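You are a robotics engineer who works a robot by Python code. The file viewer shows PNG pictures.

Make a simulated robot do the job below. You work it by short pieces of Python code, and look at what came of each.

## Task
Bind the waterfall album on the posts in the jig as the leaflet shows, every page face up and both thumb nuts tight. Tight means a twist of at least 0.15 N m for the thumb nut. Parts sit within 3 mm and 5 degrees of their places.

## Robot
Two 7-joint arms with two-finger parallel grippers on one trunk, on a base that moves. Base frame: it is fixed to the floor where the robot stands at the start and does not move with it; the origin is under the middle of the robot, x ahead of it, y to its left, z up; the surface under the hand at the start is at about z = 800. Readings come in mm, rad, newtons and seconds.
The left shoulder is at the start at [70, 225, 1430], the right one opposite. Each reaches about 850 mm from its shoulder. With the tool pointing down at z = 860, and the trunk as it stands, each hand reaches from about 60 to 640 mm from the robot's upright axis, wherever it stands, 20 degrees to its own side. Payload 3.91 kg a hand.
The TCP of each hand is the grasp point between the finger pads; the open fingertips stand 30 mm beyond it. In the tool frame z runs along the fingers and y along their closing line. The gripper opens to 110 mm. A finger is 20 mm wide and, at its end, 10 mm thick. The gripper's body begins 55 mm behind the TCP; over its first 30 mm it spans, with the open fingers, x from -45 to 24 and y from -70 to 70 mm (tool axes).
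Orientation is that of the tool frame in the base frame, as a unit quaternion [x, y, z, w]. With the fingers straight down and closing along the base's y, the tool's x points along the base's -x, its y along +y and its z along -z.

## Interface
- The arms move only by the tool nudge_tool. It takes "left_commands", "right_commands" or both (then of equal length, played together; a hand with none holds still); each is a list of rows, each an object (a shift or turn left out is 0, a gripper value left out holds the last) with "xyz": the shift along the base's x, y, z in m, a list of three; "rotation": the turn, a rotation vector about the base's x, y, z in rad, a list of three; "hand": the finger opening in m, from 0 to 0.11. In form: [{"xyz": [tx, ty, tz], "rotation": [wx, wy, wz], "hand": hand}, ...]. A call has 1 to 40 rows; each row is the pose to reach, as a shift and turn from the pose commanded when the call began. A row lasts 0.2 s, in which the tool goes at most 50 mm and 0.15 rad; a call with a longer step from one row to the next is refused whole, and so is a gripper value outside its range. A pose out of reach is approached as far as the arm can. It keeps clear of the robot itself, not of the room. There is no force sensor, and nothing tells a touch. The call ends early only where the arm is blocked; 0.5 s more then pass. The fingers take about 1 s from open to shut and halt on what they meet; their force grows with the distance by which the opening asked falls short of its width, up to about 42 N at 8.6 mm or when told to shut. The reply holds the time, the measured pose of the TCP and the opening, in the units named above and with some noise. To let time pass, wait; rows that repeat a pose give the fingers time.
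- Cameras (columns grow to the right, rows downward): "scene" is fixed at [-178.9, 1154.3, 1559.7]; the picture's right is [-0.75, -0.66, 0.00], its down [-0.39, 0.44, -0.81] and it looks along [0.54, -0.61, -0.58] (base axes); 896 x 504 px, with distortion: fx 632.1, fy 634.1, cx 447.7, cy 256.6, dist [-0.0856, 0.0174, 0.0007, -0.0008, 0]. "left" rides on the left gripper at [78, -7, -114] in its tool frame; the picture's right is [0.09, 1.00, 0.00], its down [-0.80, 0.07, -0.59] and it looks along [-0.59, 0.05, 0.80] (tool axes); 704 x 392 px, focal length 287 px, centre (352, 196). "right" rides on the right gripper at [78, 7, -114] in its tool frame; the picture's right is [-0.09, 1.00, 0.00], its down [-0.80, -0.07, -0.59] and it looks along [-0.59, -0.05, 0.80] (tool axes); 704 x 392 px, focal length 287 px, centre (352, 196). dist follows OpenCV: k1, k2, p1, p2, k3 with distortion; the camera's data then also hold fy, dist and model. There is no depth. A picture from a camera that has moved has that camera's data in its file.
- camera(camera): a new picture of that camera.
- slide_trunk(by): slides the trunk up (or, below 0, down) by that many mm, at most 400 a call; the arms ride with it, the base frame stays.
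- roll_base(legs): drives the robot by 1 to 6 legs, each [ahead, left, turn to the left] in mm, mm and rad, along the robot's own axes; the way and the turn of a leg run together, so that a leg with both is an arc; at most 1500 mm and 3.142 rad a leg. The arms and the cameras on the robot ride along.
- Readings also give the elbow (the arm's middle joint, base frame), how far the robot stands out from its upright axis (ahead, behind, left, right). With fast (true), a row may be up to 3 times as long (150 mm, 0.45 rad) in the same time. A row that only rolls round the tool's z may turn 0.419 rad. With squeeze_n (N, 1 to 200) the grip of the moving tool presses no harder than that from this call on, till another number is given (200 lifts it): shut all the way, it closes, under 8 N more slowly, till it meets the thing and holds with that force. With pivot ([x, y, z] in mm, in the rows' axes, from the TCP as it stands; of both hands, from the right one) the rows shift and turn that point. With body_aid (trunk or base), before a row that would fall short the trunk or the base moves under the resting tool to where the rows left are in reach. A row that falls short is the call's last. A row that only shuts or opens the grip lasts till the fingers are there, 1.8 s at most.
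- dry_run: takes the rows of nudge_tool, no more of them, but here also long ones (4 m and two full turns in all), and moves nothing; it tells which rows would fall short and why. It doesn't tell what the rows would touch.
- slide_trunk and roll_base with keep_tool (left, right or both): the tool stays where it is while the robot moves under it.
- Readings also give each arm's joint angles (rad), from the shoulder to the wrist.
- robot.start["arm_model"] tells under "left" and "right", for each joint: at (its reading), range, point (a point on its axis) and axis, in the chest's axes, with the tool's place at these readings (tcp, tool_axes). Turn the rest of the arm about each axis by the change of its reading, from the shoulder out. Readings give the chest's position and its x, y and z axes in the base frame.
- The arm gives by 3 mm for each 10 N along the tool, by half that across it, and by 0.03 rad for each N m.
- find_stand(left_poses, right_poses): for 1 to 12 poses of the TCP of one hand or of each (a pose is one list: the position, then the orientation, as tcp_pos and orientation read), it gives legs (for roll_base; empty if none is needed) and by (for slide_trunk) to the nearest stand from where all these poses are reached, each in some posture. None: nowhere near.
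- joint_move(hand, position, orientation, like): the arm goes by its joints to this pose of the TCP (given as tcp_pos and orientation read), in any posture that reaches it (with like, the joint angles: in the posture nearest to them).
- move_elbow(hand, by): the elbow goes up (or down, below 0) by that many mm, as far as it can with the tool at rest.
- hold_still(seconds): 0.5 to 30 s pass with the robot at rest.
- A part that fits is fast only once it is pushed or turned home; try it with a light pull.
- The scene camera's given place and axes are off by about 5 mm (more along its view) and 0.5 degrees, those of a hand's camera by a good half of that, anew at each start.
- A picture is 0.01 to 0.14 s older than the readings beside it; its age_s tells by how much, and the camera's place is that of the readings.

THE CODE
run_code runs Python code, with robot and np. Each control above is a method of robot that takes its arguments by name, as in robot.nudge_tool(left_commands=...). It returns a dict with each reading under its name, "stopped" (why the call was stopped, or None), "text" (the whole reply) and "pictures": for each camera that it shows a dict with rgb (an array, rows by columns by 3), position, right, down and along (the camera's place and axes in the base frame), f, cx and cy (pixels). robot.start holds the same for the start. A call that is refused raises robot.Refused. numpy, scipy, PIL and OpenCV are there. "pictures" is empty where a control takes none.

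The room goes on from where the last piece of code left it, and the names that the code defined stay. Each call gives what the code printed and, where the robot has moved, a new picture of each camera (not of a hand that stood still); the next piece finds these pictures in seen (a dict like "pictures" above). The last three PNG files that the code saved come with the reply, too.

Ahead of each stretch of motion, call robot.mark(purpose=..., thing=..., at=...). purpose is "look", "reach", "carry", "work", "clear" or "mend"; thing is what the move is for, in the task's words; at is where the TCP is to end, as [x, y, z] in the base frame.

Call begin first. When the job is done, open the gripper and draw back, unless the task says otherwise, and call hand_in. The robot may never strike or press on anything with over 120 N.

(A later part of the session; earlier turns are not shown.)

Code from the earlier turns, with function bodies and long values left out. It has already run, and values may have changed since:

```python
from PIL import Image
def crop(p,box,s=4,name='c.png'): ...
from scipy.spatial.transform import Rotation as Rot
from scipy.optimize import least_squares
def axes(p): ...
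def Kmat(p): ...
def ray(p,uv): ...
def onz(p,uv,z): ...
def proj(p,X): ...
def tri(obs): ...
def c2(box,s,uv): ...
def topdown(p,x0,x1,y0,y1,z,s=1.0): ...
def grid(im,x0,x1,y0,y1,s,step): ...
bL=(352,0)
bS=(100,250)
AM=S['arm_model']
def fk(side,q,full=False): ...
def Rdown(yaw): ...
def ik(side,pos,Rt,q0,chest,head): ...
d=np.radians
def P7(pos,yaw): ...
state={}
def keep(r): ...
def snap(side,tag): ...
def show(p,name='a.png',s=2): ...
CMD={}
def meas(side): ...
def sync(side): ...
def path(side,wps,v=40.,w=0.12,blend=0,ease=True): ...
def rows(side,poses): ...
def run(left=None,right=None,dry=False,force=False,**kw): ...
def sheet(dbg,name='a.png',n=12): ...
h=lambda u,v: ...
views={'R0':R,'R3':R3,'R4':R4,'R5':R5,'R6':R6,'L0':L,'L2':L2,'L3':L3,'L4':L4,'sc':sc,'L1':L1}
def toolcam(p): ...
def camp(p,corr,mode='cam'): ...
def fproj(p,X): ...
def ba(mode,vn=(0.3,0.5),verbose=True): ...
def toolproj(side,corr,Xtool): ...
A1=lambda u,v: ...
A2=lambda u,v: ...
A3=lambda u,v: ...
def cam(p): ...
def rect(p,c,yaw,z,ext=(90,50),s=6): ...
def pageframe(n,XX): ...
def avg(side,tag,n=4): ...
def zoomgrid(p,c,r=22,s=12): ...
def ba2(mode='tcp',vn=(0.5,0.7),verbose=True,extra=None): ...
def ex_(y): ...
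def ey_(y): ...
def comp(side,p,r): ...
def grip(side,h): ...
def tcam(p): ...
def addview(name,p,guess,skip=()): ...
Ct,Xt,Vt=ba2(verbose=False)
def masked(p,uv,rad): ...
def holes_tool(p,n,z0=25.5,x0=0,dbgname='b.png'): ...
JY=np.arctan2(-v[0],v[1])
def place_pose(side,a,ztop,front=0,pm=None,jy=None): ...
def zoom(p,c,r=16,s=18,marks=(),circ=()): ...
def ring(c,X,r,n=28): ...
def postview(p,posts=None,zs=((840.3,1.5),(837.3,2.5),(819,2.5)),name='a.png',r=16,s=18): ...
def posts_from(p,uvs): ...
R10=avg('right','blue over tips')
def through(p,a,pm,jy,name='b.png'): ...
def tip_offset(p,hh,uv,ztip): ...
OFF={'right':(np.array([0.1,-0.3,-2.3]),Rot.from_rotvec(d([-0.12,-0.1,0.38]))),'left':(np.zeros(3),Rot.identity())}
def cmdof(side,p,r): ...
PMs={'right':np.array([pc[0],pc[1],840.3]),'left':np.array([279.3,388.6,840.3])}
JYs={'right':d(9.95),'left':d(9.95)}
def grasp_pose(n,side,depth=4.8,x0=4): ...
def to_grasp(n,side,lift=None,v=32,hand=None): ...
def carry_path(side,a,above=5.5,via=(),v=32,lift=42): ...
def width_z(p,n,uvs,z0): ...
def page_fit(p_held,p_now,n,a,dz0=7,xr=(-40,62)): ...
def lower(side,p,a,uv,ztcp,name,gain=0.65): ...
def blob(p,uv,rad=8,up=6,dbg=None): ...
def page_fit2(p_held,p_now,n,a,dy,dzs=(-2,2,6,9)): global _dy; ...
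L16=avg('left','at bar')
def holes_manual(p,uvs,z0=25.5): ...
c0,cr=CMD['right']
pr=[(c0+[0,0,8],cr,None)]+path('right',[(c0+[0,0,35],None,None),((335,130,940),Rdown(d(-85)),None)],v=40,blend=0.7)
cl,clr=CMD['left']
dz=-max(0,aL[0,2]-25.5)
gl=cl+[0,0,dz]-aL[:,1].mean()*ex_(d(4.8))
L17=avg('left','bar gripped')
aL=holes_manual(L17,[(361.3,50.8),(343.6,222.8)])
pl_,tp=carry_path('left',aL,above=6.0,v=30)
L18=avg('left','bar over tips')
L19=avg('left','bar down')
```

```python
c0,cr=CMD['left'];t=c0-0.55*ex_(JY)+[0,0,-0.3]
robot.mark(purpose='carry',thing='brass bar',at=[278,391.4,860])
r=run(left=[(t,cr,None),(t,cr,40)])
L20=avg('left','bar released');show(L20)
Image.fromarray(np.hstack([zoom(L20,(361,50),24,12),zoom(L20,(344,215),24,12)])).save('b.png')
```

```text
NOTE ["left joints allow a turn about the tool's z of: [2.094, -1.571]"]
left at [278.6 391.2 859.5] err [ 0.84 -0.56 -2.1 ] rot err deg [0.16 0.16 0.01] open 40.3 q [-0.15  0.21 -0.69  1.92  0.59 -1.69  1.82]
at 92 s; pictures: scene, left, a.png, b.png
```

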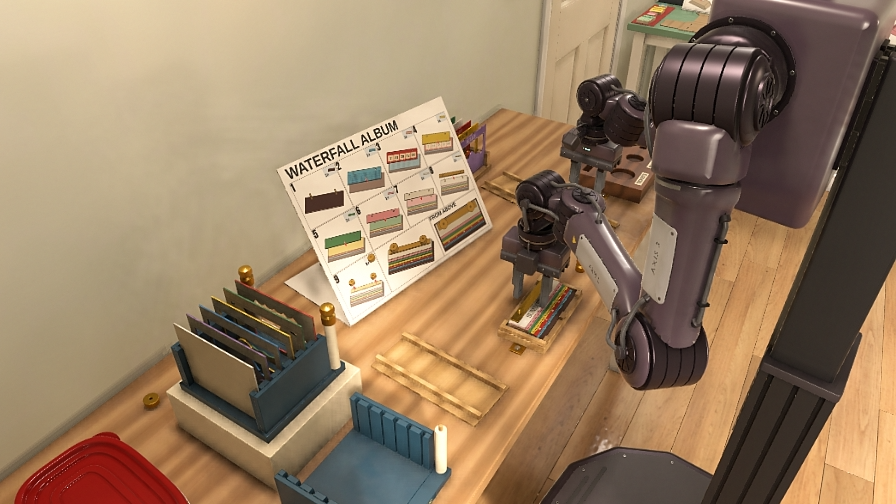

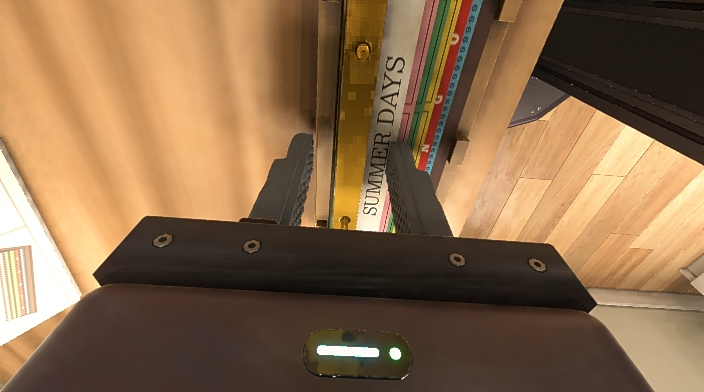

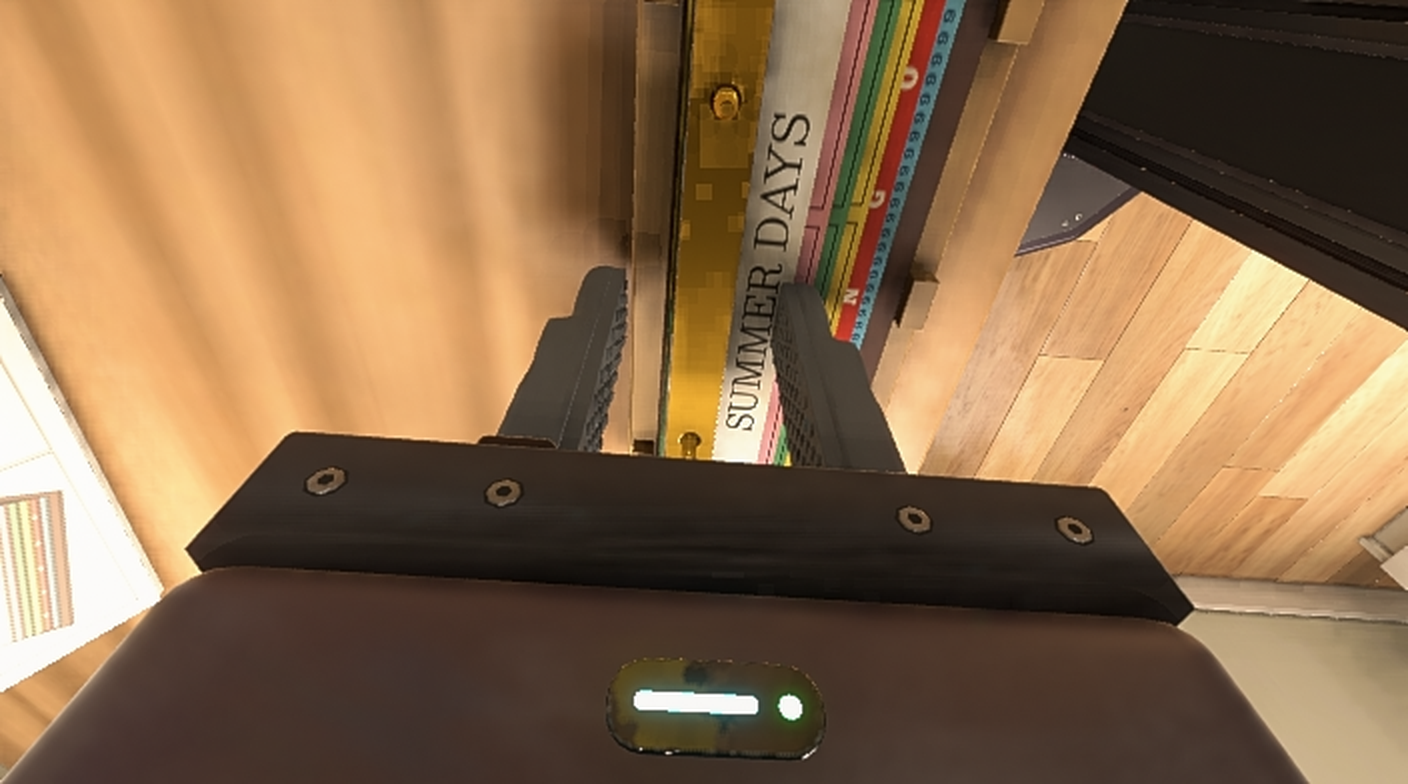

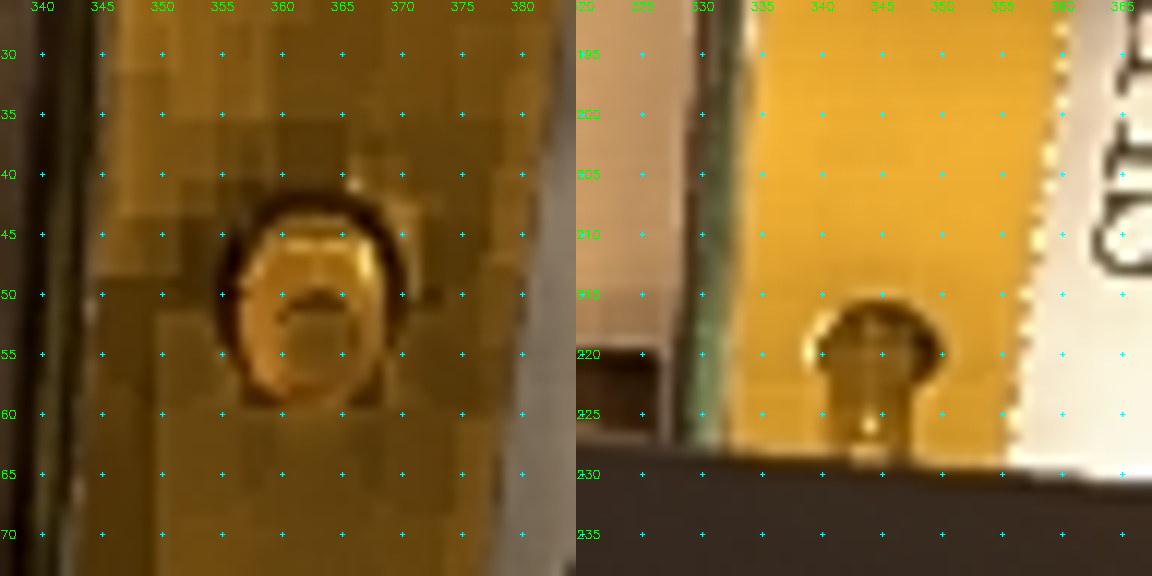

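```python
ab=holes_manual(L20,[(362.5,50.2),(344.6,219.6)]);print('bar top',L20['tcp'][2]-ab[0,2])
scA=avg('scene','now',6);csc=camp(scA,Ct['scene'],'tcp');cL0=cam(views['L0'])
Image.fromarray(zoom(scA,(151,400),16,24)).save('a.png')
for k,(a_,b_) in {'finial near':((910,235),(1095,500)),'finial far':((582,85),(855,965)),'red top near':((852,268),(1195,520)),'red top far':((543,122),(935,955)),'ped near-right top':((1042,480),(752,280)),'ped near-left top':((678,826),(1372,240)),'white top far':((295,293),(1295,942)),'purple top far':((347,257),(1218,943))}.items():
    print(k,*tri([(csc,c2(bS,4,a_)),(cL0,c2(bL,4,b_))]))
print('ped far-left top',onz(csc,c2(bS,4,(266,568)),878),'blue base far-left',onz(csc,c2(bS,4,(320,535)),888),'blue wall far-left top',onz(csc,c2(bS,4,(286,388)),965),onz(csc,c2(bS,4,(286,388)),975))
print('blue wall near-left top',onz(csc,c2(bS,4,(598,572)),965),'its base',onz(csc,c2(bS,4,(672,752)),888))
print('brass bit',onz(cL0,(519,200.5),808))
print('table back edge',onz(csc,[(0,478),(100,404),(170,354),(270,278)],797))
print('leaflet top-left',[onz(csc,(277,168),z) for z in (1040,1060,1080)])
```

```text
tool [ 51.95   0.79  29.16 -48.05   0.62  29.16] turn 0.09736671580826776
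bar top 830.3366044158444
finial near [ 365.9   768.44 1002.06] [array([-0.4, -0.3]), array([-0.2, -0.8])]
finial far [ 522.24  793.99 1001.7 ] [array([-0.6, -0.8]), array([-0.2, -1.1])]
red top near [ 367.01  793.33 1003.79] [array([-1. , -0.8]), array([-0.4, -1.7])]
red top far [ 514.54  816.26 1002.06] [array([-0.8, -1. ]), array([-0.3, -1.5])]
ped near-right top [345.74 740.13 876.08] [array([-0.7, -0.4]), array([-0.2, -0.9])]
ped near-left top [316.94 924.8  879.36] [array([-0.3, -0.2]), array([-0. , -0.3])]
white top far [ 497.44  925.05 1002.82] [array([-1. , -1.2]), array([-0.5, -1.6])]
purple top far [ 501.45  903.23 1001.77] [array([-0.8, -1. ]), array([-0.4, -1.3])]
ped far-left top [518.61 958.57 878.  ] blue base far-left [508.17 939.95 888.  ] blue wall far-left top [498.49 937.04 965.  ] [487.1  940.63 975.  ]
blue wall near-left top [350.3  912.84 965.  ] its base [335.44 911.33 888.  ]
brass bit [599.21 859.8  808.  ]
table back edge [[ 630.69 1186.22  797.  ]
 [ 656.61 1021.93  797.  ]
 [ 674.86  887.37  797.  ]
 [ 719.72  644.47  797.  ]]
leaflet top-left [array([ 681.77,  611.01, 1040.  ]), array([ 648.69,  631.71, 1060.  ]), array([ 615.61,  652.41, 1080.  ])]
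at 92 s; pictures: a.png
```

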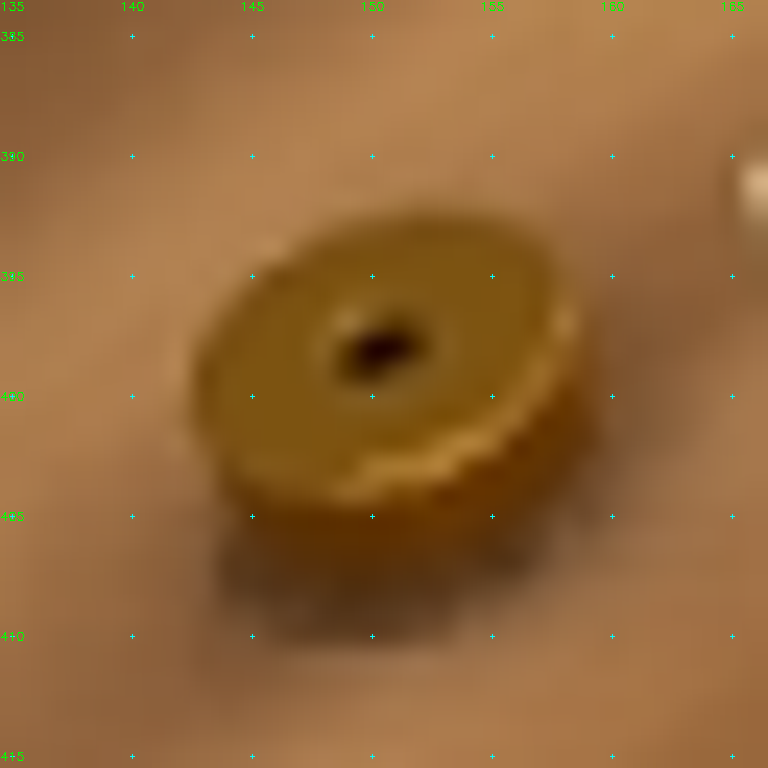

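```python
for z in (808,812): print('nut1 top',onz(csc,(150.4,398.1),z),'dia',np.linalg.norm(np.diff(onz(csc,[(142.6,400.5),(158.3,395.8)],z),axis=0)))
print('leg foot',onz(csc,(620,370),0),'table right corner',onz(csc,(691,155),797),'front edge',onz(csc,[(663,203),(600,300),(468,500)],797))
def vline(c,uv):
    r_=ray(c,uv)[0];return np.array(c['position'][:2]),r_[:2]/np.linalg.norm(r_[:2])
def inter(a,b):
    t=np.linalg.solve(np.c_[a[1],-b[1]],b[0]-a[0]);return a[0]+t[0]*a[1]
def torobot(l,b):
    Rz=Rot.from_euler('z',-b[2]).as_matrix()[:2,:2];return Rz@(l[0]-np.array(b[:2])),Rz@l[1]
b0=(-0.3,-1,-0.003);b1=state['robot x, y, heading'];print(b1)
l_s0=torobot(vline(csc,(790,258)),b0);l_s1=torobot(vline(csc,(762,365)),b1)
c=cam(R10)
for uv in [h(0,470),h(405,190),h(0,110),h(365,42)]:
    l=torobot(vline(c,uv),b1);print('column corner',inter(l_s0,l),inter(l_s1,l))
Image.fromarray(scA['rgb']).resize((1792,1008),Image.LANCZOS).save('a.png')
```

```text
nut1 top [596.51 962.86 808.  ] dia 23.95072878553933
nut1 top [592.39 963.86 812.  ] dia 23.823725534012464
leg foot [ 353.22 -367.26    0.  ] table right corner [ 320.04 -430.08  797.  ] front edge [[ 266.2  -142.56  797.  ]
 [ 198.33  270.69  797.  ]
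 [ 116.53  760.34  797.  ]]
[-52.9, 291.2, 0.052]
column corner [-44.78 -65.  ] [-50.5  -68.54]
column corner [-44.04 -71.42] [-50.25 -75.39]
column corner [-61.9   83.33] [-56.03  84.48]
column corner [-61.56  80.33] [-55.92  81.48]
at 92 s; pictures: a.png
```

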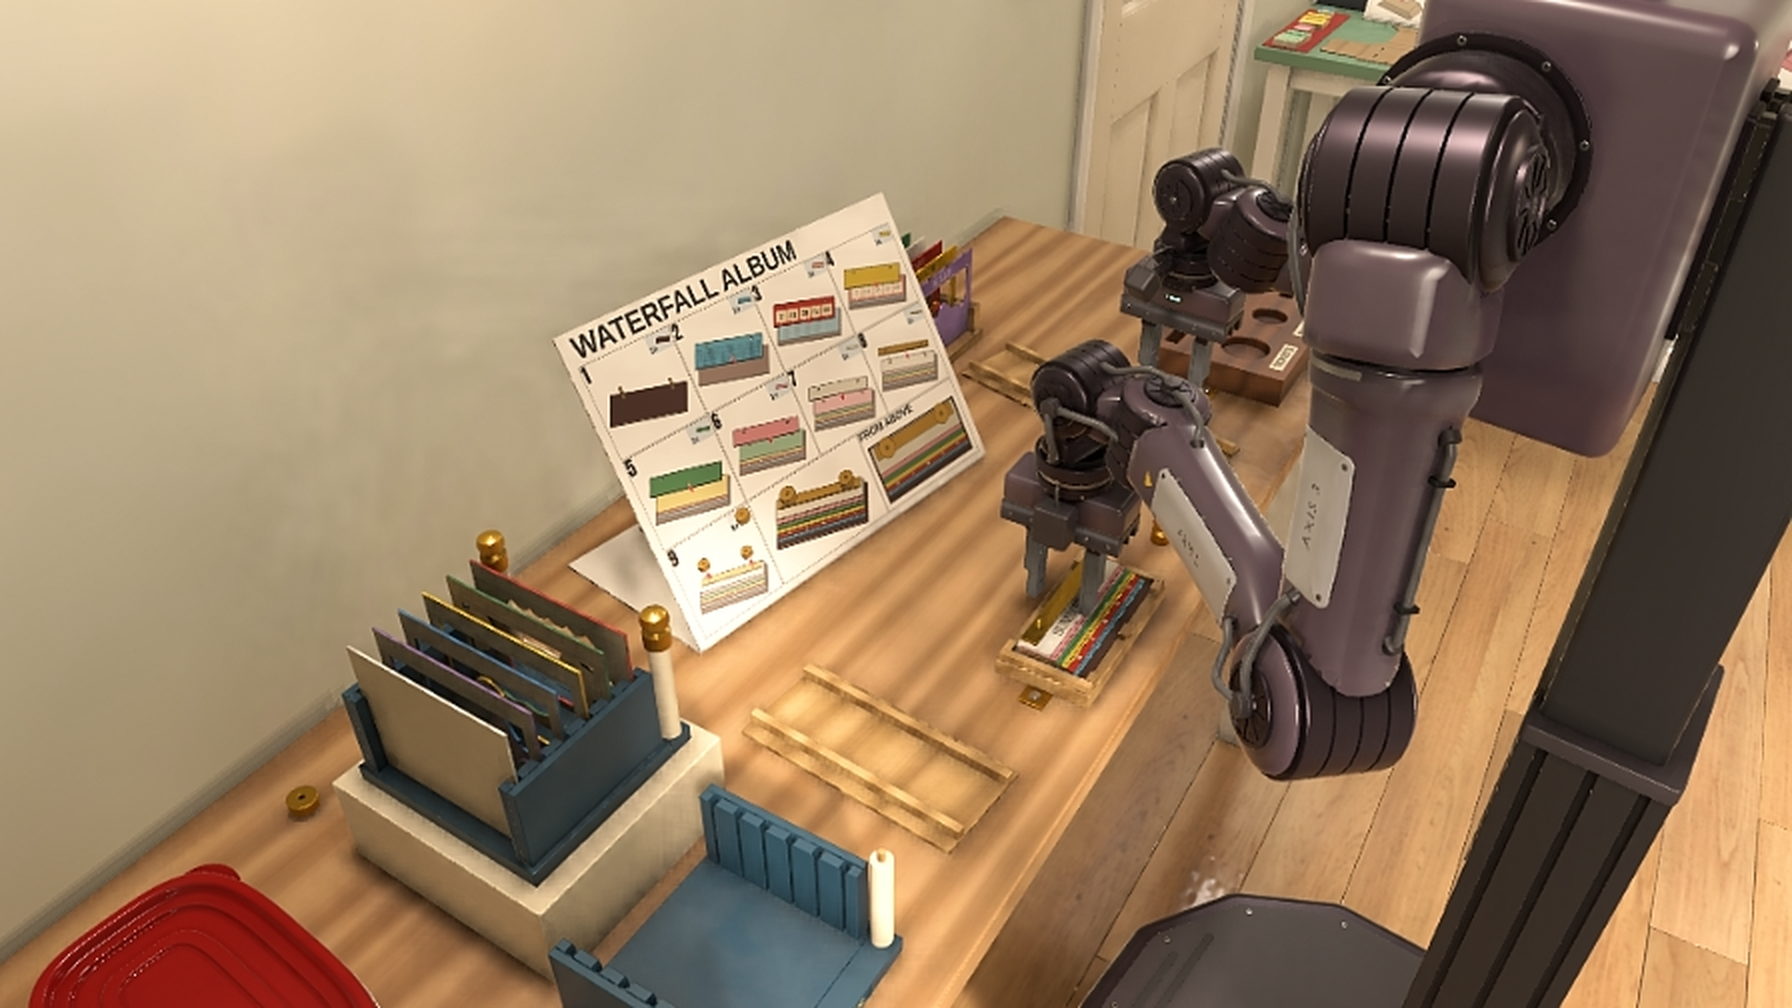

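```python
TH=0.165;eu=ex_(TH);ev=ey_(TH)
NUT1=np.array([595,963.2,809.]);NUT2=np.array([592,856,809.])
def ik2(side,pos,Rt,ch,hd,swivel,q0=None):
    """swivel 0 = elbow down, 90 = out, 180 = up"""
    Rc=Rot.from_euler('z',hd).as_matrix();pc=Rc.T@(np.array(pos)-ch);Ac=Rc.T@Rt.as_matrix();rg=np.array(AM[side]['range']);sg=1 if side=='left' else -1
    def sw(P):
        a=P[5]-P[1];a/=np.linalg.norm(a);dn=np.array([0,0,-1.]);dn-=a*(dn@a);dn/=np.linalg.norm(dn);o=np.cross(a,dn)*sg
        e=P[3]-P[1];return np.degrees(np.arctan2(e@o,e@dn))
    def f(q):
        T,A,P=fk(side,q,True);return np.r_[T-pc,300*Rot.from_matrix(A@Ac.T).as_rotvec(),0.3*(sw(P)-swivel)]
    best=None
    seeds=[q0] if q0 is not None else [np.array([0.5,0.8,-1.0,1.3,j5,j6,j7]) for j5,j6 in ((0.5,-1.2),(-0.8,-0.8)) for j7 in (-2,0,2)]
    for s0 in seeds:
        r=least_squares(f,np.clip(s0,rg[:,0]+1e-3,rg[:,1]-1e-3),bounds=(rg[:,0],rg[:,1]))
        if best is None or r.cost<best.cost-1e-3: best=r
    return best.x,np.linalg.norm(best.fun[:6]),sw(fk(side,best.x,True)[2])
# obstacles as points
def boxpts(c0_,e1,e2,z0,z1,n=14):
    a=np.linspace(0,1,n);return np.array([c0_+s*e1+t*e2+[0,0,z] for s in a for t in a for z in np.linspace(z0,z1,8) if (z==z1 or s in(0,1) or t in(0,1))])
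sp0=np.array([367,793,0.]);OBST=np.vstack([boxpts(sp0,np.array([147.5,23,0]),np.array([-17,109,0]),890,1004),
  boxpts(np.array([362,783,0.]),np.array([160,25,0]),np.array([-21,131,0]),880,967),
  [[522+12*np.cos(t),794+12*np.sin(t),z] for t in np.arange(0,6.28,.8) for z in (950,990,1008)],[[522,794,1014],[366,768,1014]],
  [[496+153*s+10*t,632-425*t,798+262*s] for s in np.linspace(0,1,12) for t in np.linspace(0,1,20)]])
def segd(P,a,b):
    t=np.clip((P-a)@(b-a)/((b-a)@(b-a)),0,1);return np.linalg.norm(P-(a+t[:,None]*(b-a)),axis=1).min()
def clear(side,q,ch,hd):
    T,A,P=fk(side,q,True);Rc=Rot.from_euler('z',hd);P=Rc.apply(P)+ch;T=Rc.apply(T)+ch;A=Rc.as_matrix()@A
    fore=segd(OBST,P[3],P[5])-52;wr=segd(OBST,P[5],T-A[:,2]*110)-50
    loc=(OBST-T)@A;bx=np.linalg.norm(np.maximum(np.maximum(np.array([-45,-58,-110])-loc,loc-np.array([28,58,-55])),0),axis=1).min()
    cm=np.linalg.norm(loc-np.array([85,0,-122]),axis=1).min()-32
    return np.array([fore,wr,bx,cm]),P[3]
base=np.array([94,830]);chest=np.array([*(base+5*eu[:2]),1420.])
for side,N,yaw in (('left',NUT1,90),('right',NUT2,-90)):
    for swv in (30,60,90,110,130):
        for z in (831,1075):
            q,e,s_=ik2(side,[N[0],N[1],z],Rdown(TH+d(yaw)),chest,TH,swv)
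            cl_,el=clear(side,q,chest,TH);print(side,swv,z,q,round(e,1),round(s_),cl_.round(),el.round())
```

```text
left 30 831 [ 0.56 -0.03 -0.57  0.68 -0.64 -1.1   2.66] 0.0 30 [34. 47. 39. 65.] [ 302. 1071. 1176.]
left 30 1075 [ 0.51  0.   -0.66  1.47  0.8  -2.01  1.42] 0.6 14 [182. 159. 133. 186.] [ 287. 1076. 1167.]
left 60 831 [ 0.71 -0.01 -0.84  0.55 -0.86 -0.88  3.  ] 0.5 56 [40. 47. 39. 66.] [ 333. 1078. 1202.]
left 60 1075 [ 1.39  0.29 -1.58  1.3  -1.47 -0.15 -2.14] 1.4 100 [228. 158. 133. 186.] [ 402. 1172. 1370.]
left 90 831 [ 0.86 -0.03 -1.26  0.45 -0.99 -0.53 -2.95] 0.0 90 [44. 47. 39. 65.] [ 361. 1071. 1231.]
left 90 1075 [ 1.4   0.28 -1.58  1.3  -1.47 -0.14 -2.13] 0.4 100 [229. 159. 133. 187.] [ 402. 1172. 1371.]
left 110 831 [ 0.94 -0.06 -1.56  0.42 -1.   -0.29 -2.75] 0.0 110 [45. 47. 39. 65.] [ 372. 1063. 1246.]
left 110 1075 [ 1.51  0.27 -1.77  1.33 -1.35 -0.   -2.07] 0.0 110 [229. 159. 134. 187.] [ 407. 1169. 1401.]
left 130 831 [ 1.04 -0.09 -2.    0.5  -0.93  0.05 -2.42] 0.0 130 [47. 47. 39. 65.] [ 384. 1058. 1264.]
left 130 1075 [ 1.75  0.19 -2.13  1.41 -1.08  0.25 -1.91] 0.0 130 [229. 159. 134. 187.] [ 411. 1149. 1463.]
right 30 831 [ 0.5   0.02 -0.6   0.81 -0.72 -1.12  2.77] 0.0 30 [-7. 27. 15. 44.] [ 357.  648. 1164.]
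right 30 1075 [ 0.42  0.02 -0.62  1.59  0.63 -2.01  1.56] 0.9 12 [128. 144. 117. 177.] [ 336.  646. 1153.]
right 60 831 [ 0.73  0.07 -1.06  0.68 -0.99 -0.76 -3.  ] 0.4 65 [ 4. 27. 14. 44.] [ 407.  647. 1203.]
right 60 1075 [ 1.4   0.32 -1.59  1.41 -1.47 -0.15 -2.06] 1.3 99 [215. 144. 117. 177.] [ 496.  588. 1370.]
right 90 831 [ 0.88  0.06 -1.44  0.65 -1.02 -0.45 -2.73] 0.0 90 [11. 27. 15. 44.] [ 431.  657. 1231.]
right 90 1075 [ 1.4   0.32 -1.6   1.41 -1.47 -0.14 -2.06] 0.3 100 [216. 145. 118. 178.] [ 497.  589. 1371.]
right 110 831 [ 1.    0.03 -1.81  0.68 -0.98 -0.17 -2.48] 0.0 110 [15. 27. 15. 44.] [ 447.  668. 1255.]
right 110 1075 [ 1.53  0.31 -1.79  1.44 -1.34 -0.   -2.  ] 0.0 110 [216. 145. 118. 178.] [ 501.  593. 1405.]
right 130 831 [ 1.14 -0.03 -2.2   0.76 -0.84  0.09 -2.18] 0.0 130 [20. 27. 15. 44.] [ 461.  684. 1284.]
right 130 1075 [ 1.78  0.22 -2.15  1.52 -1.05  0.23 -1.84] 0.0 130 [216. 145. 118. 178.] [ 497.  617. 1471.]
at 92 s; pictures: none, as the robot has not moved
```

```python
def stand(u,v,z=1430):
    b=np.array([88,870,0.])+u*eu+v*ev;return b[:2],np.array([*(b[:2]+5*eu[:2]),z])
for side,yaw,vs_ in (('right',90,(-120,-44,20,120,230)),('left',-90,(-320,-220,-120,-44))):
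    for v_ in vs_:
        b,ch=stand(15,v_,1425)
        for swv in (60,100,140):
            q,e,s_=ik2(side,[NUT2[0],NUT2[1],831],Rdown(TH+d(yaw)),ch,TH,swv)
            cl_,el=clear(side,q,ch,TH);print(side,v_,swv,q,round(e,1),round(s_),cl_.round(),el.round())
```

```text
right -120 60 [ 0.72 -0.14 -1.    0.49 -0.85 -0.84  0.04] 0.0 60 [ 6. 27. 18. 43.] [ 420.  633. 1211.]
right -120 100 [ 0.86 -0.21 -1.41  0.36 -0.97 -0.48  0.36] 0.0 100 [12. 27. 18. 43.] [ 435.  659. 1240.]
right -120 140 [ 1.03 -0.29 -2.25  0.46 -0.88  0.16  0.99] 0.0 140 [17. 27. 18. 43.] [ 447.  679. 1270.]
right -44 60 [ 0.67  0.09 -1.02  0.75 -0.98 -0.81  0.13] 0.0 60 [ 3. 27. 18. 43.] [ 412.  637. 1197.]
right -44 100 [ 0.94  0.07 -1.68  0.74 -0.99 -0.3   0.61] 0.0 100 [15. 27. 18. 43.] [ 457.  653. 1247.]
right -44 140 [ 1.22 -0.07 -2.44  0.88 -0.69  0.19  1.2 ] 0.0 140 [23. 27. 18. 43.] [ 483.  694. 1308.]
right 20 60 [ 0.62  0.25 -0.95  0.88 -1.01 -0.81  0.08] 0.0 60 [ 1. 27. 18. 43.] [ 394.  652. 1191.]
right 20 100 [ 0.94  0.26 -1.67  0.9  -0.98 -0.3   0.57] 0.0 100 [15. 27. 18. 43.] [ 451.  660. 1250.]
right 20 140 [ 1.26  0.1  -2.44  1.01 -0.64  0.14  1.13] 0.0 140 [25. 27. 18. 43.] [ 486.  709. 1319.]
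right 120 60 [ 0.51  0.42 -0.75  0.96 -1.03 -0.81 -0.11] 0.0 60 [ 1. 27. 18. 43.] [ 357.  695. 1188.]
right 120 100 [ 0.88  0.5  -1.54  0.99 -0.97 -0.32  0.38] 0.0 100 [14. 27. 18. 43.] [ 420.  688. 1252.]
right 120 140 [ 1.26  0.35 -2.39  1.09 -0.62  0.1   0.93] 0.0 140 [25. 27. 18. 43.] [ 470.  733. 1325.]
right 230 60 [ 0.43  0.51 -0.48  0.9  -1.02 -0.81 -0.41] 0.0 60 [ 5. 27. 18. 43.] [ 321.  770. 1191.]
right 230 100 [ 0.77  0.66 -1.31  0.92 -0.98 -0.31  0.08] 0.0 100 [15. 27. 18. 43.] [ 376.  749. 1251.]
right 230 140 [ 1.2   0.58 -2.27  1.03 -0.64  0.13  0.64] 0.0 140 [25. 27. 18. 43.] [ 432.  776. 1320.]
left -320 60 [ 0.5   0.43 -0.71  0.96 -1.03 -0.81 -0.14] 0.0 60 [ 7. 27. 15. 44.] [ 315.  923. 1189.]
left -320 100 [ 0.87  0.52 -1.51  0.98 -0.96 -0.32  0.35] 0.0 100 [21. 27. 15. 44.] [ 371.  952. 1253.]
left -320 140 [ 1.25  0.38 -2.38  1.09 -0.62  0.1   0.89] 0.0 140 [30. 27. 15. 44.] [ 435.  927. 1325.]
left -220 60 [ 0.6   0.27 -0.92  0.89 -1.01 -0.81  0.06] 0.0 60 [10. 27. 15. 44.] [ 336.  979. 1191.]
left -220 100 [ 0.93  0.29 -1.65  0.91 -0.97 -0.31  0.55] 0.0 100 [24. 27. 15. 44.] [ 393.  992. 1251.]
left -220 140 [ 1.26  0.13 -2.43  1.03 -0.64  0.13  1.11] 0.0 140 [30. 27. 15. 44.] [ 444.  958. 1320.]
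left -120 60 [ 0.69  0.02 -1.03  0.68 -0.95 -0.81  0.13] 0.0 60 [15. 27. 15. 44.] [ 354. 1008. 1201.]
left -120 100 [ 0.93 -0.01 -1.66  0.65 -1.   -0.31  0.59] 0.0 100 [24. 27. 15. 44.] [ 396. 1002. 1246.]
left -120 140 [ 1.19 -0.13 -2.43  0.8  -0.71  0.2   1.2 ] 0.0 140 [29. 27. 15. 44.] [ 429.  976. 1301.]
left -44 60 [ 0.73 -0.23 -0.94  0.39 -0.75 -0.87 -0.07] 0.0 60 [17. 27. 15. 44.] [ 355. 1009. 1219.]
left -44 100 [ 0.82 -0.3  -1.14  0.23 -0.84 -0.68  0.1 ] 0.0 100 [21. 27. 15. 44.] [ 370.  991. 1240.]
left -44 140 [ 0.86 -0.36 -1.23  0.12 -0.86 -0.57  0.14] 0.0 140 [22. 27. 15. 44.] [ 373.  974. 1252.]
at 92 s; pictures: none, as the robot has not moved
```

```python
def clear(side,q,ch,hd):
    T,A,P=fk(side,q,True);Rc=Rot.from_euler('z',hd);P=Rc.apply(P)+ch;T=Rc.apply(T)+ch;A=Rc.as_matrix()@A
    fore=segd(OBST,P[3],P[4])-52;lk=min(segd(OBST,P[4],P[5])-48,np.linalg.norm(OBST-P[4],axis=1).min()-62);wr=segd(OBST,P[5],T-A[:,2]*110)-50
    loc=(OBST-T)@A;bx=np.linalg.norm(np.maximum(np.maximum(np.array([-45,-58,-110])-loc,loc-np.array([28,58,-55])),0),axis=1).min()
    fg=np.linalg.norm(np.maximum(np.maximum(np.array([-12,-40,-55])-loc,loc-np.array([12,40,30])),0),axis=1).min()
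    cm=np.linalg.norm(loc-np.array([85,0,-122]),axis=1).min()-32
    return np.array([fore,lk,wr,bx,fg,cm]),P[3]
b,ch=stand(10,-44,1420);print(b)
for side,N,yaw in (('left',NUT1,-90),('right',NUT2,90)):
    for swv in (40,70,100,130):
        for z in (831,950,1075):
            q,e,s_=ik2(side,[N[0],N[1],z],Rdown(TH+d(yaw)),ch,TH,swv)
            cl_,el=clear(side,q,ch,TH);print(side,swv,z,q,round(e,1),round(s_),cl_.round(),el.round())
```

```text
[105.09 828.24]
left 40 831 [ 0.59  0.02 -0.69  0.7  -0.8  -1.03 -0.26] 0.0 40 [ 79.  58.  47.  39.  57. 102.] [ 317. 1083. 1180.]
left 40 950 [ 0.62  0.03 -0.49  0.99 -1.47 -1.27  0.28] 2.5 33 [156. 122.  69.  46.  58. 130.] [ 325. 1090. 1188.]
left 40 1075 [ 0.46  0.02 -0.64  1.54  0.72 -2.01 -1.66] 1.1 13 [164. 170. 158. 133.  75. 211.] [ 286. 1077. 1160.]
left 70 831 [ 0.77  0.04 -1.07  0.59 -0.98 -0.71  0.11] 0.0 70 [ 95.  58.  47.  39.  57. 102.] [ 352. 1089. 1212.]
left 70 950 [ 0.9   0.2  -1.11  1.02 -1.42 -0.7   0.61] 0.0 70 [186. 124.  69.  44.  57. 131.] [ 367. 1139. 1243.]
left 70 1075 [ 1.39  0.31 -1.58  1.36 -1.47 -0.15  1.04] 1.0 99 [302. 233. 159. 133.  75. 211.] [ 409. 1179. 1370.]
left 100 831 [ 0.92  0.01 -1.54  0.57 -1.01 -0.34  0.44] 0.0 100 [ 97.  58.  47.  39.  57. 102.] [ 378. 1083. 1241.]
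left 100 950 [ 1.18  0.23 -1.66  1.1  -1.24 -0.26  0.85] 0.0 100 [189. 124.  69.  44.  57. 131.] [ 401. 1151. 1307.]
left 100 1075 [ 1.4   0.31 -1.59  1.36 -1.46 -0.14  1.04] 0.0 100 [302. 233. 159. 134.  75. 211.] [ 410. 1178. 1372.]
left 130 831 [ 1.1  -0.04 -2.15  0.67 -0.87  0.09  0.88] 0.0 130 [ 83.  58.  47.  39.  57. 102.] [ 402. 1073. 1277.]
left 130 950 [ 1.48  0.12 -2.21  1.21 -0.93  0.13  1.16] 0.0 130 [179. 124.  69.  44.  57. 131.] [ 429. 1127. 1382.]
left 130 1075 [ 1.76  0.21 -2.14  1.47 -1.06  0.24  1.27] 0.0 130 [293. 233. 159. 134.  75. 211.] [ 420. 1153. 1468.]
right 40 831 [ 0.55  0.06 -0.74  0.81 -0.86 -1.03 -0.15] 0.0 40 [23. 16. 27. 18. 37. 43.] [ 380.  638. 1171.]
right 40 950 [ 0.82  0.21 -1.03  1.11 -1.47 -0.79  0.65] 2.3 63 [145. 106.  46.  19.  37.  66.] [ 441.  608. 1225.]
right 40 1075 [ 0.39  0.02 -0.62  1.63  0.58 -2.01 -1.52] 1.6 12 [122. 161. 144. 119.  56. 168.] [ 338.  643. 1148.]
right 70 831 [ 0.75  0.09 -1.16  0.73 -1.02 -0.69  0.25] 0.0 70 [50. 34. 27. 18. 37. 43.] [ 422.  640. 1206.]
right 70 950 [ 0.88  0.23 -1.15  1.12 -1.44 -0.69  0.7 ] 0.0 70 [153. 107.  47.  19.  37.  67.] [ 452.  604. 1239.]
right 70 1075 [ 1.4   0.33 -1.6   1.45 -1.47 -0.15  1.12] 0.9 99 [269. 219. 144. 119.  56. 168.] [ 507.  585. 1370.]
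right 100 831 [ 0.95  0.07 -1.67  0.73 -1.01 -0.3   0.61] 0.0 100 [67. 35. 27. 18. 37. 43.] [ 453.  653. 1244.]
right 100 950 [ 1.19  0.25 -1.7   1.21 -1.23 -0.26  0.93] 0.0 100 [171. 107.  47.  19.  37.  67.] [ 492.  605. 1309.]
right 100 1075 [ 1.41  0.33 -1.62  1.45 -1.46 -0.14  1.12] 0.0 100 [271. 220. 145. 120.  56. 169.] [ 508.  586. 1374.]
right 130 831 [ 1.16 -0.02 -2.24  0.83 -0.81  0.09  1.03] 0.0 130 [66. 35. 27. 18. 37. 43.] [ 475.  680. 1289.]
right 130 950 [ 1.5   0.12 -2.24  1.3  -0.9   0.1   1.24] 0.0 130 [167. 107.  47.  19.  37.  67.] [ 510.  643. 1388.]
right 130 1075 [ 1.79  0.22 -2.15  1.56 -1.04  0.22  1.34] 0.0 130 [283. 220. 145. 120.  56. 169.] [ 508.  615. 1474.]
at 92 s; pictures: none, as the robot has not moved
```

```python
bx_,by_,hd_=state['robot x, y, heading'];chN=np.array(state['chest position'])+[0,0,90]
BT=np.array([105,828,0.])
def rel2now(P,yaw):
    r_=Rot.from_euler('z',-TH).apply(np.array(P)-BT);return Rot.from_euler('z',hd_).apply(r_)+[bx_,by_,0],Rdown(yaw-TH+hd_)
tgtL=rel2now(NUT1*[1,1,0]+[0,0,1080]-10*eu+10*ev,TH+d(-90))
tgtR=rel2now(NUT2*[1,1,0]+[0,0,1080]-30*eu-90*ev,TH+d(90))
QT={}
cl0=np.array(state['left_tcp_pos'])
for side,t,st in (('left',tgtL,cl0+[0,0,45+90]),('right',tgtR,None)):
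    q,e,s_=ik2(side,t[0],t[1],chN,hd_,120,np.array([1.65,0.26,-1.97,1.5,-1.2,0.1,1.25]));QT[side]=q;print(side,t[0],q,e)
    q0=np.array(state[side+'_joint angles'])
    if st is not None: q0,_=ik(side,st,CMD[side][1],q0,chN,hd_)
    for s in np.linspace(0,1,9):
        qq=q0+(q-q0)*s;T,A=fk(side,qq);print('  ',(Rot.from_euler('z',hd_).apply(T)+chN).round(),A[:,2],clear(side,qq,chN,hd_)[0].round())
for s in np.linspace(0,1,9):
    bb_=np.array([bx_,by_,0])*(1-s)+BT*s;hh=hd_*(1-s)+TH*s;ch=bb_+5*ex_(hh)+[0,0,chN[2]]
    print(round(s,2),clear('left',QT['left'],ch,hh)[0].round(),clear('right',QT['right'],ch,hh)[0].round())
```

```text
left [ 438.71  379.75 1080.  ] [ 1.67  0.31 -1.97  1.51 -1.2   0.12  1.21] 4.764781170593066e-13
   [279. 391. 994.] [ 0. -0. -1.] [355. 340. 298. 267. 241. 310.]
   [ 365.  334. 1032.] [ 0.36 -0.03 -0.93] [327. 338. 274. 237. 188. 318.]
   [ 417.  260. 1078.] [ 0.6  -0.2  -0.77] [286. 343. 268. 242. 179. 328.]
   [ 431.  190. 1109.] [ 0.66 -0.42 -0.63] [260. 342. 271. 240. 180. 329.]
   [ 419.  144. 1111.] [ 0.55 -0.59 -0.59] [255. 329. 271. 235. 190. 315.]
   [ 404.  141. 1087.] [ 0.38 -0.64 -0.67] [273. 314. 260. 230. 192. 288.]
   [ 403.  187. 1058.] [ 0.22 -0.52 -0.82] [309. 289. 238. 206. 169. 255.]
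   [ 419.  273. 1049.] [ 0.1  -0.28 -0.95] [302. 262. 214. 183. 150. 231.]
   [ 439.  380. 1080.] [ 0.  0. -1.] [310. 253. 202. 174. 148. 229.]
right [ 408.87  172.67 1080.  ] [ 1.75  0.57 -2.07  1.8  -1.15  0.06  1.2 ] 1.2451746798401506e-13
   [ 334.  128. 1030.] [ 0.01 -0.   -1.  ] [363. 324. 282. 251. 227. 304.]
   [ 423.  191. 1083.] [ 0.39 -0.07 -0.92] [354. 321. 255. 219. 167. 304.]
   [ 474.  275. 1145.] [ 0.69  0.05 -0.72] [354. 337. 257. 244. 166. 309.]
   [ 479.  363. 1188.] [ 0.8   0.29 -0.53] [355. 345. 273. 252. 177. 311.]
   [ 452.  426. 1190.] [ 0.71  0.52 -0.47] [353. 343. 283. 253. 193. 305.]
   [ 419.  439. 1153.] [ 0.53  0.63 -0.57] [347. 337. 280. 246. 199. 287.]
   [ 403.  393. 1102.] [ 0.34  0.55 -0.76] [337. 316. 262. 227. 188. 264.]
   [ 404.  296. 1070.] [ 0.17  0.31 -0.94] [330. 292. 240. 207. 172. 249.]
   [ 409.  173. 1080.] [-0. -0. -1.] [331. 280. 234. 205. 178. 276.]
0.0 [311. 254. 203. 175. 148. 230.] [332. 281. 235. 206. 179. 278.]
0.12 [299. 240. 186. 156. 130. 214.] [316. 262. 213. 184. 158. 238.]
0.25 [287. 227. 170. 139. 113. 199.] [302. 246. 193. 164. 138. 214.]
0.38 [277. 214. 154. 122.  96. 189.] [289. 230. 174. 144. 118. 195.]
0.5 [270. 207. 144. 106.  85. 161.] [277. 216. 156. 125.  99. 177.]
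0.62 [279. 212. 132. 122.  48. 160.] [266. 203. 139. 107.  79. 160.]
0.75 [280. 211. 130. 121.  38. 169.] [257. 191. 123.  92.  59. 145.]
0.88 [293. 225. 146. 130.  51. 180.] [254. 188. 119.  89.  63. 132.]
1.0 [299. 235. 159. 135.  71. 214.] [270. 208. 137. 121.  47. 128.]
at 92 s; pictures: none, as the robot has not moved
```

```python
for u_,v_ in ((0,-44),(0,-70),(-15,-44),(10,-90),(10,-120)):
    b,ch=stand(u_,v_,1438);print('stand',u_,v_,b)
    for side,N,yaw in (('left',NUT1,90),('right',NUT2,-90)):
        for swv in (0,25):
            out=[]
            for z in (831,880,950):
                q,e,s_=ik2(side,[N[0],N[1],z],Rdown(TH+d(yaw)),ch,TH,swv,np.array([0.5,0.0,-0.2,0.7,0,-1.2,1.8]))
                out.append(clear(side,q,ch,TH)[0][:2].round())
                if z==831: q8,e8=q,e
            print(' ',side,swv,q8,round(e8,1),*out)
```

```text
stand 0 -44 [ 95.23 826.6 ]
  left 0 [ 0.43 -0.16 -0.33  0.71  0.   -1.17  1.93] 0.0 [23. 13.] [49. 39.] [96. 86.]
  left 25 [ 0.54 -0.06 -0.52  0.63 -0.48 -1.08  2.49] 0.0 [58. 48.] [94. 76.] [141. 124.]
  right 0 [ 0.35 -0.14 -0.37  0.83  0.   -1.21  1.96] 0.0 [-10. -19.] [22. 12.] [74. 65.]
  right 25 [ 0.48 -0.02 -0.57  0.75 -0.55 -1.11  2.59] 0.0 [ 4. -5.] [46. 37.] [91. 88.]
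stand 0 -70 [ 99.5  800.95]
  left 0 [ 0.4  -0.13 -0.29  0.77  0.   -1.19  1.88] 0.0 [20. 10.] [46. 36.] [94. 84.]
  left 25 [ 0.51 -0.01 -0.49  0.69 -0.51 -1.1   2.47] 0.0 [56. 47.] [92. 76.] [138. 124.]
  right 0 [ 0.39 -0.18 -0.41  0.76  0.   -1.19  2.01] 0.0 [ -9. -19.] [23. 13.] [75. 65.]
  right 25 [ 0.51 -0.08 -0.6   0.68 -0.51 -1.1   2.6 ] 0.0 [ 6. -4.] [48. 38.] [93. 89.]
stand -15 -44 [ 80.43 824.13]
  left 0 [ 0.52 -0.18 -0.3   0.58  0.   -1.13  1.92] 0.0 [25. 15.] [50. 40.] [97. 87.]
  left 25 [ 0.6  -0.1  -0.49  0.51 -0.41 -1.05  2.39] 0.0 [53. 43.] [90. 76.] [145. 124.]
  right 0 [ 0.41 -0.16 -0.35  0.74  0.   -1.18  1.95] 0.0 [ -7. -17.] [24. 14.] [76. 66.]
  right 25 [ 0.53 -0.05 -0.54  0.65 -0.5  -1.09  2.52] 0.0 [ 4. -6.] [45. 35.] [95. 91.]
stand 10 -90 [112.65 782.86]
  left 0 [ 0.33 -0.1  -0.26  0.87  0.   -1.22  1.85] 0.0 [16.  7.] [43. 33.] [92. 82.]
  left 25 [ 0.45  0.05 -0.47  0.79 -0.57 -1.12  2.5 ] 0.0 [57. 48.] [92. 76.] [133. 123.]
  right 0 [ 0.38 -0.2  -0.45  0.76  0.   -1.19  2.06] 0.0 [-10. -19.] [22. 12.] [75. 65.]
  right 25 [ 0.51 -0.1  -0.64  0.68 -0.51 -1.1   2.65] 0.0 [ 8. -2.] [49. 40.] [93. 88.]
stand 10 -120 [117.57 753.27]
  left 0 [ 0.31 -0.07 -0.2   0.92  0.   -1.23  1.78] 0.0 [13.  3.] [41. 31.] [89. 80.]
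  left 25 [ 0.42  0.09 -0.41  0.83 -0.59 -1.13  2.46] 0.0 [54. 45.] [90. 76.] [131. 123.]
  right 0 [ 0.44 -0.25 -0.49  0.64 -0.   -1.15  2.12] 0.0 [ -7. -17.] [24. 14.] [76. 66.]
  right 25 [ 0.56 -0.18 -0.67  0.56 -0.44 -1.07  2.63] 0.0 [ 8. -2.] [50. 40.] [96. 90.]
at 92 s; pictures: none, as the robot has not moved
```

```python
for u_,v_ in ((0,-70),(0,-120)):
    b,ch=stand(u_,v_,1436)
    for side,N,yaw,swvs in (('left',NUT2,90,(10,25,40)),('right',NUT2,-70,(25,45,60)),('right',NUT2,90,(45,70))):
        for swv in swvs:
            q,e,s_=ik2(side,[N[0],N[1],831],Rdown(TH+d(yaw)),ch,TH,swv,np.array([0.5,0.0,-0.2,0.7,0,-1.2,1.8 if (side,yaw)!=('right',90) else 0]))
            print(v_,side,yaw,swv,q,round(e,1),clear(side,q,ch,TH)[0].round())
BT=np.array([*stand(0,-70)[0],0.]);print(BT)
now=np.array([bx_,by_,0.]);chC=np.array(state['chest position'])
PRE={}
for side,rel,yaw in (('left',(495,10,975),90),('right',(460,-235,975),-90)):
    P=Rot.from_euler('z',hd_).apply(rel)+now;Rt=Rdown(hd_+d(yaw));PRE[side]=(P,Rt)
    q,e=ik(side,P,Rt,np.array(state[side+'_joint angles']),chC,hd_);print(side,P,q,e,clear(side,q,chC,hd_)[0].round())
    for s in np.linspace(0,1,9):
        bb_=now*(1-s)+BT*s;hh=hd_*(1-s)+TH*s;ch=bb_+5*ex_(hh)+[0,0,1436];cl_,el=clear(side,q,ch,hh);print('   ',cl_.round(),el.round())
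```

```text
-70 left 90 10 [ 0.52 -0.23 -0.53  0.57 -0.19 -1.12  2.31] 0.0 [ 7. -3. 27. 18. 37. 43.]
-70 left 90 25 [ 0.59 -0.2  -0.63  0.5  -0.41 -1.06  2.57] 0.0 [19.  9. 27. 18. 37. 43.]
-70 left 90 40 [ 0.65 -0.2  -0.73  0.43 -0.55 -0.98  2.75] 0.0 [30. 21. 27. 18. 37. 43.]
-70 right -70 25 [ 0.51 -0.07 -0.6   0.69 -0.52 -1.1   2.26] 0.0 [ 6. -4. 27. 13. 35. 15.]
-70 right -70 45 [ 0.63 -0.05 -0.8   0.59 -0.74 -0.95  2.57] 0.0 [26. 17. 27. 13. 35. 15.]
-70 right -70 60 [ 0.71 -0.05 -0.96  0.52 -0.84 -0.82  2.74] 0.0 [38. 29. 27. 13. 35. 15.]
-70 right 90 45 [ 0.63 -0.05 -0.8   0.59 -0.74 -0.95 -0.22] 0.0 [26. 17. 27. 18. 37. 43.]
-70 right 90 70 [ 0.75 -0.06 -1.07  0.48 -0.88 -0.73  0.05] 0.0 [45. 33. 27. 18. 37. 43.]
-120 left 90 10 [ 0.42 -0.12 -0.47  0.76 -0.24 -1.18  2.27] 0.0 [ 2. -8. 27. 18. 37. 43.]
-120 left 90 25 [ 0.51 -0.07 -0.6   0.69 -0.52 -1.1   2.6 ] 0.0 [16.  8. 27. 18. 37. 43.]
-120 left 90 40 [ 0.6  -0.05 -0.74  0.61 -0.7  -0.99  2.85] 0.0 [31. 24. 27. 18. 37. 43.]
-120 right -70 25 [ 0.59 -0.21 -0.64  0.5  -0.41 -1.06  2.22] 0.0 [ 7. -3. 27. 13. 35. 15.]
-120 right -70 45 [ 0.68 -0.21 -0.77  0.39 -0.58 -0.95  2.44] 0.0 [21. 11. 27. 13. 35. 15.]
-120 right -70 60 [ 0.73 -0.22 -0.84  0.32 -0.65 -0.88  2.54] 0.0 [29. 19. 27. 13. 35. 15.]
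-120 right 90 45 [ 0.68 -0.21 -0.77  0.39 -0.58 -0.95 -0.35] 0.0 [21. 11. 27. 18. 37. 43.]
-120 right 90 70 [ 0.75 -0.24 -0.88  0.28 -0.67 -0.84 -0.21] 0.0 [32. 22. 27. 18. 37. 43.]
[ 99.5  800.95   0.  ]
left [440.91 326.91 975.  ] [ 0.41 -0.09 -0.62  1.52  0.5  -1.94  1.71] 0.04669885840281119 [233. 191. 149. 120.  93. 171.]
    [287. 254. 203. 175. 148. 225.] [ 143.  487. 1171.]
    [271. 240. 186. 157. 130. 208.] [ 159.  553. 1171.]
    [234. 227. 169. 139. 113. 191.] [ 175.  620. 1171.]
    [189. 214. 154. 122.  96. 175.] [ 192.  686. 1171.]
    [155. 203. 139. 107.  78. 160.] [ 208.  753. 1171.]
    [139. 198. 132.  98.  73. 147.] [ 224.  819. 1171.]
    [142. 176. 135. 122.  50. 139.] [ 240.  885. 1171.]
    [136. 170. 134. 122.  38. 157.] [ 256.  951. 1171.]
    [151. 178. 154. 134.  63. 172.] [ 272. 1017. 1171.]
right [418.69  80.43 975.  ] [ 0.12  0.11 -0.1   1.88  0.29 -2.01  1.39] 0.07304150943690613 [273. 242. 204. 173. 161. 202.]
    [325. 297. 253. 221. 205. 256.] [  86.   38. 1142.]
    [290. 262. 212. 182. 158. 234.] [ 109.  104. 1142.]
    [267. 241. 187. 157. 131. 215.] [ 131.  170. 1142.]
    [248. 225. 167. 136. 111. 198.] [ 154.  236. 1142.]
    [230. 211. 149. 117.  91. 181.] [ 176.  301. 1142.]
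    [213. 198. 132. 100.  70. 165.] [ 199.  367. 1142.]
    [196. 186. 117.  87.  51. 150.] [ 221.  433. 1142.]
    [181. 171. 104.  78.  29. 139.] [ 244.  499. 1142.]
    [167. 157.  93.  76.  16. 153.] [ 266.  565. 1142.]
at 92 s; pictures: none, as the robot has not moved
```

```python
P=Rot.from_euler('z',hd_).apply((432,-222,958))+now;PRE['right']=(P,Rdown(hd_+d(-90)))
q,e=ik('right',P,PRE['right'][1],np.array(state['right_joint angles']),chC,hd_);print(q,e)
print(min(clear('right',q,now*(1-s)+BT*s+[5,0,1436],hd_*(1-s)+TH*s)[0].min() for s in np.linspace(0,1,12)))
c0,cr=CMD['left']
pl_=[(c0+[0,0,8],cr,None)]+path('left',[(c0+[0,0,45],None,None),(PRE['left'][0],PRE['left'][1],44)],v=36,blend=0.7)
pr=path('right',[(PRE['right'][0],PRE['right'][1],44)],v=18)
robot.mark(purpose='reach',thing='thumb nuts',at=list(map(float,PRE['left'][0]+[0,0,105])))
r=run(left=pl_,right=pr)
L21=avg('left','pre roll')
r=keep(robot.slide_trunk(by=105));print(r['text'])
```

```text
[ 0.02  0.15 -0.17  1.95  0.38 -1.97  1.38] 0.05291071389068352
30.65823760420616
NOTE ["left joints allow a turn about the tool's z of: [0.524, -1.571]", "right joints allow a turn about the tool's z of: [1.745, -0.873]"]
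left at [441.7 324.5 973.9] err [ 0.79 -2.41 -1.1 ] rot err deg [-0.09  0.24  0.34] open 44.7 q [ 0.4  -0.09 -0.62  1.54  0.46 -1.95  1.75]
right at [390.5  91.  957.6] err [ 0.45 -0.95 -0.4 ] rot err deg [-0.16 -0.    0.42] open 44.4 q [ 0.05  0.26 -0.28  1.95  0.65 -2.    1.23]
clock: 96.2
left_tcp_pos: [440.6, 324.6, 1078.9]
left_orientation: [0.727, -0.686, -0.001, 0.002]
left_opening: 44.7
left_joint angles: [0.396, -0.089, -0.616, 1.541, 0.44, -1.95, 1.77]
left_elbow: [140.4, 493.0, 1168.2]
right_tcp_pos: [392.0, 89.9, 1060.2]
right_orientation: [0.686, 0.728, -0.001, 0.001]
right_opening: 44.4
right_joint angles: [0.052, 0.26, -0.279, 1.943, 0.663, -2.004, 1.22]
right_elbow: [69.0, 4.8, 1144.5]
trunk travel left (down, up): [-930.0, 10.0]
robot x, y, heading: [-53.0, 291.2, 0.052]
stands out: [548.0, 265.0, 284.0, 363.0]
chest position: [-45.0, 294.6, 1433.5]
chest axes: [[0.9988, 0.0496, -0.0034], [-0.0496, 0.9988, 0.0009], [0.0035, -0.0008, 1.0]]
at 96 s; pictures: scene, right, left
```

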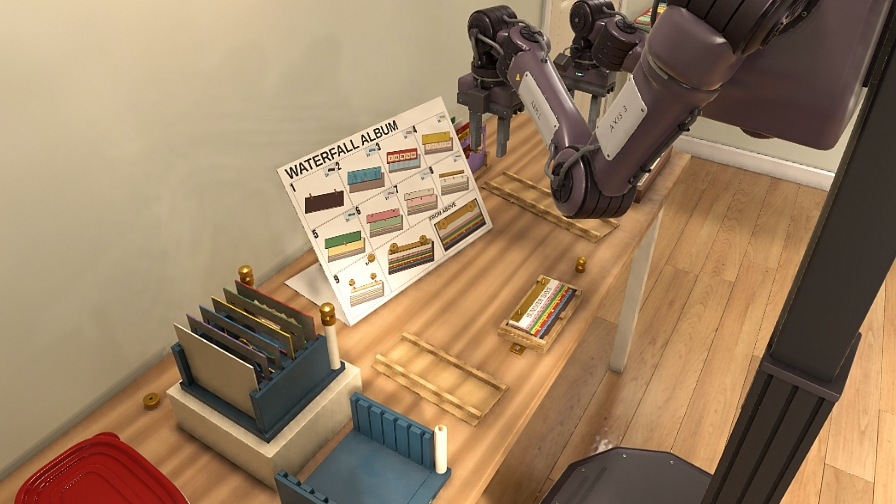

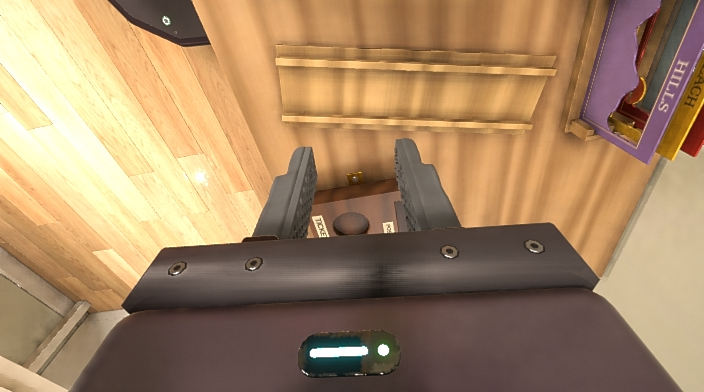

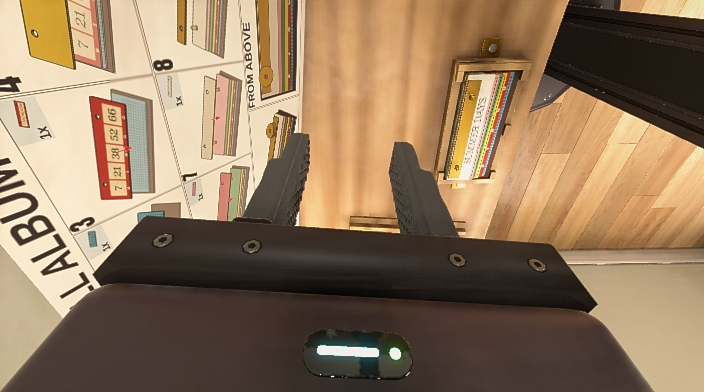

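```python
def leg_to(x,y,hd):
    x0,y0,h0=state['robot x, y, heading'];m=(h0+hd)/2;v=Rot.from_euler('z',-m).apply([x-x0,y-y0,0]);return [float(v[0]),float(v[1]),float(hd-h0)]
SC2=avg('scene','stack',4)
lg=leg_to(99.5,805,TH);print(lg)
robot.mark(purpose='reach',thing='thumb nuts',at=[586,892,1079])
r=keep(robot.roll_base(legs=[lg]));print(r['text'])
L22=avg('left','over nuts');R30=avg('right','by sample');show(L22)
```

```text
[207.2412320278552, 494.2648700318247, 0.11300000000000002]
clock: 99.9
left_tcp_pos: [589.8, 897.0, 1079.1]
left_orientation: [0.763, -0.646, 0.0, 0.003]
left_opening: 44.7
left_joint angles: [0.396, -0.089, -0.614, 1.539, 0.44, -1.948, 1.77]
left_elbow: [272.8, 1031.4, 1167.6]
right_tcp_pos: [565.7, 657.8, 1062.4]
right_orientation: [0.645, 0.764, -0.001, 0.0]
right_opening: 44.4
right_joint angles: [0.052, 0.26, -0.279, 1.944, 0.661, -2.005, 1.222]
right_elbow: [253.9, 534.1, 1143.8]
trunk travel left (down, up): [-930.0, 10.0]
robot x, y, heading: [105.9, 809.1, 0.155]
stands out: [549.0, 265.0, 285.0, 362.0]
chest position: [109.3, 812.9, 1434.6]
chest axes: [[0.9876, 0.157, -0.0039], [-0.157, 0.9876, 0.0003], [0.0039, 0.0003, 1.0]]
at 100 s; pictures: scene, right, left, a.png
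```

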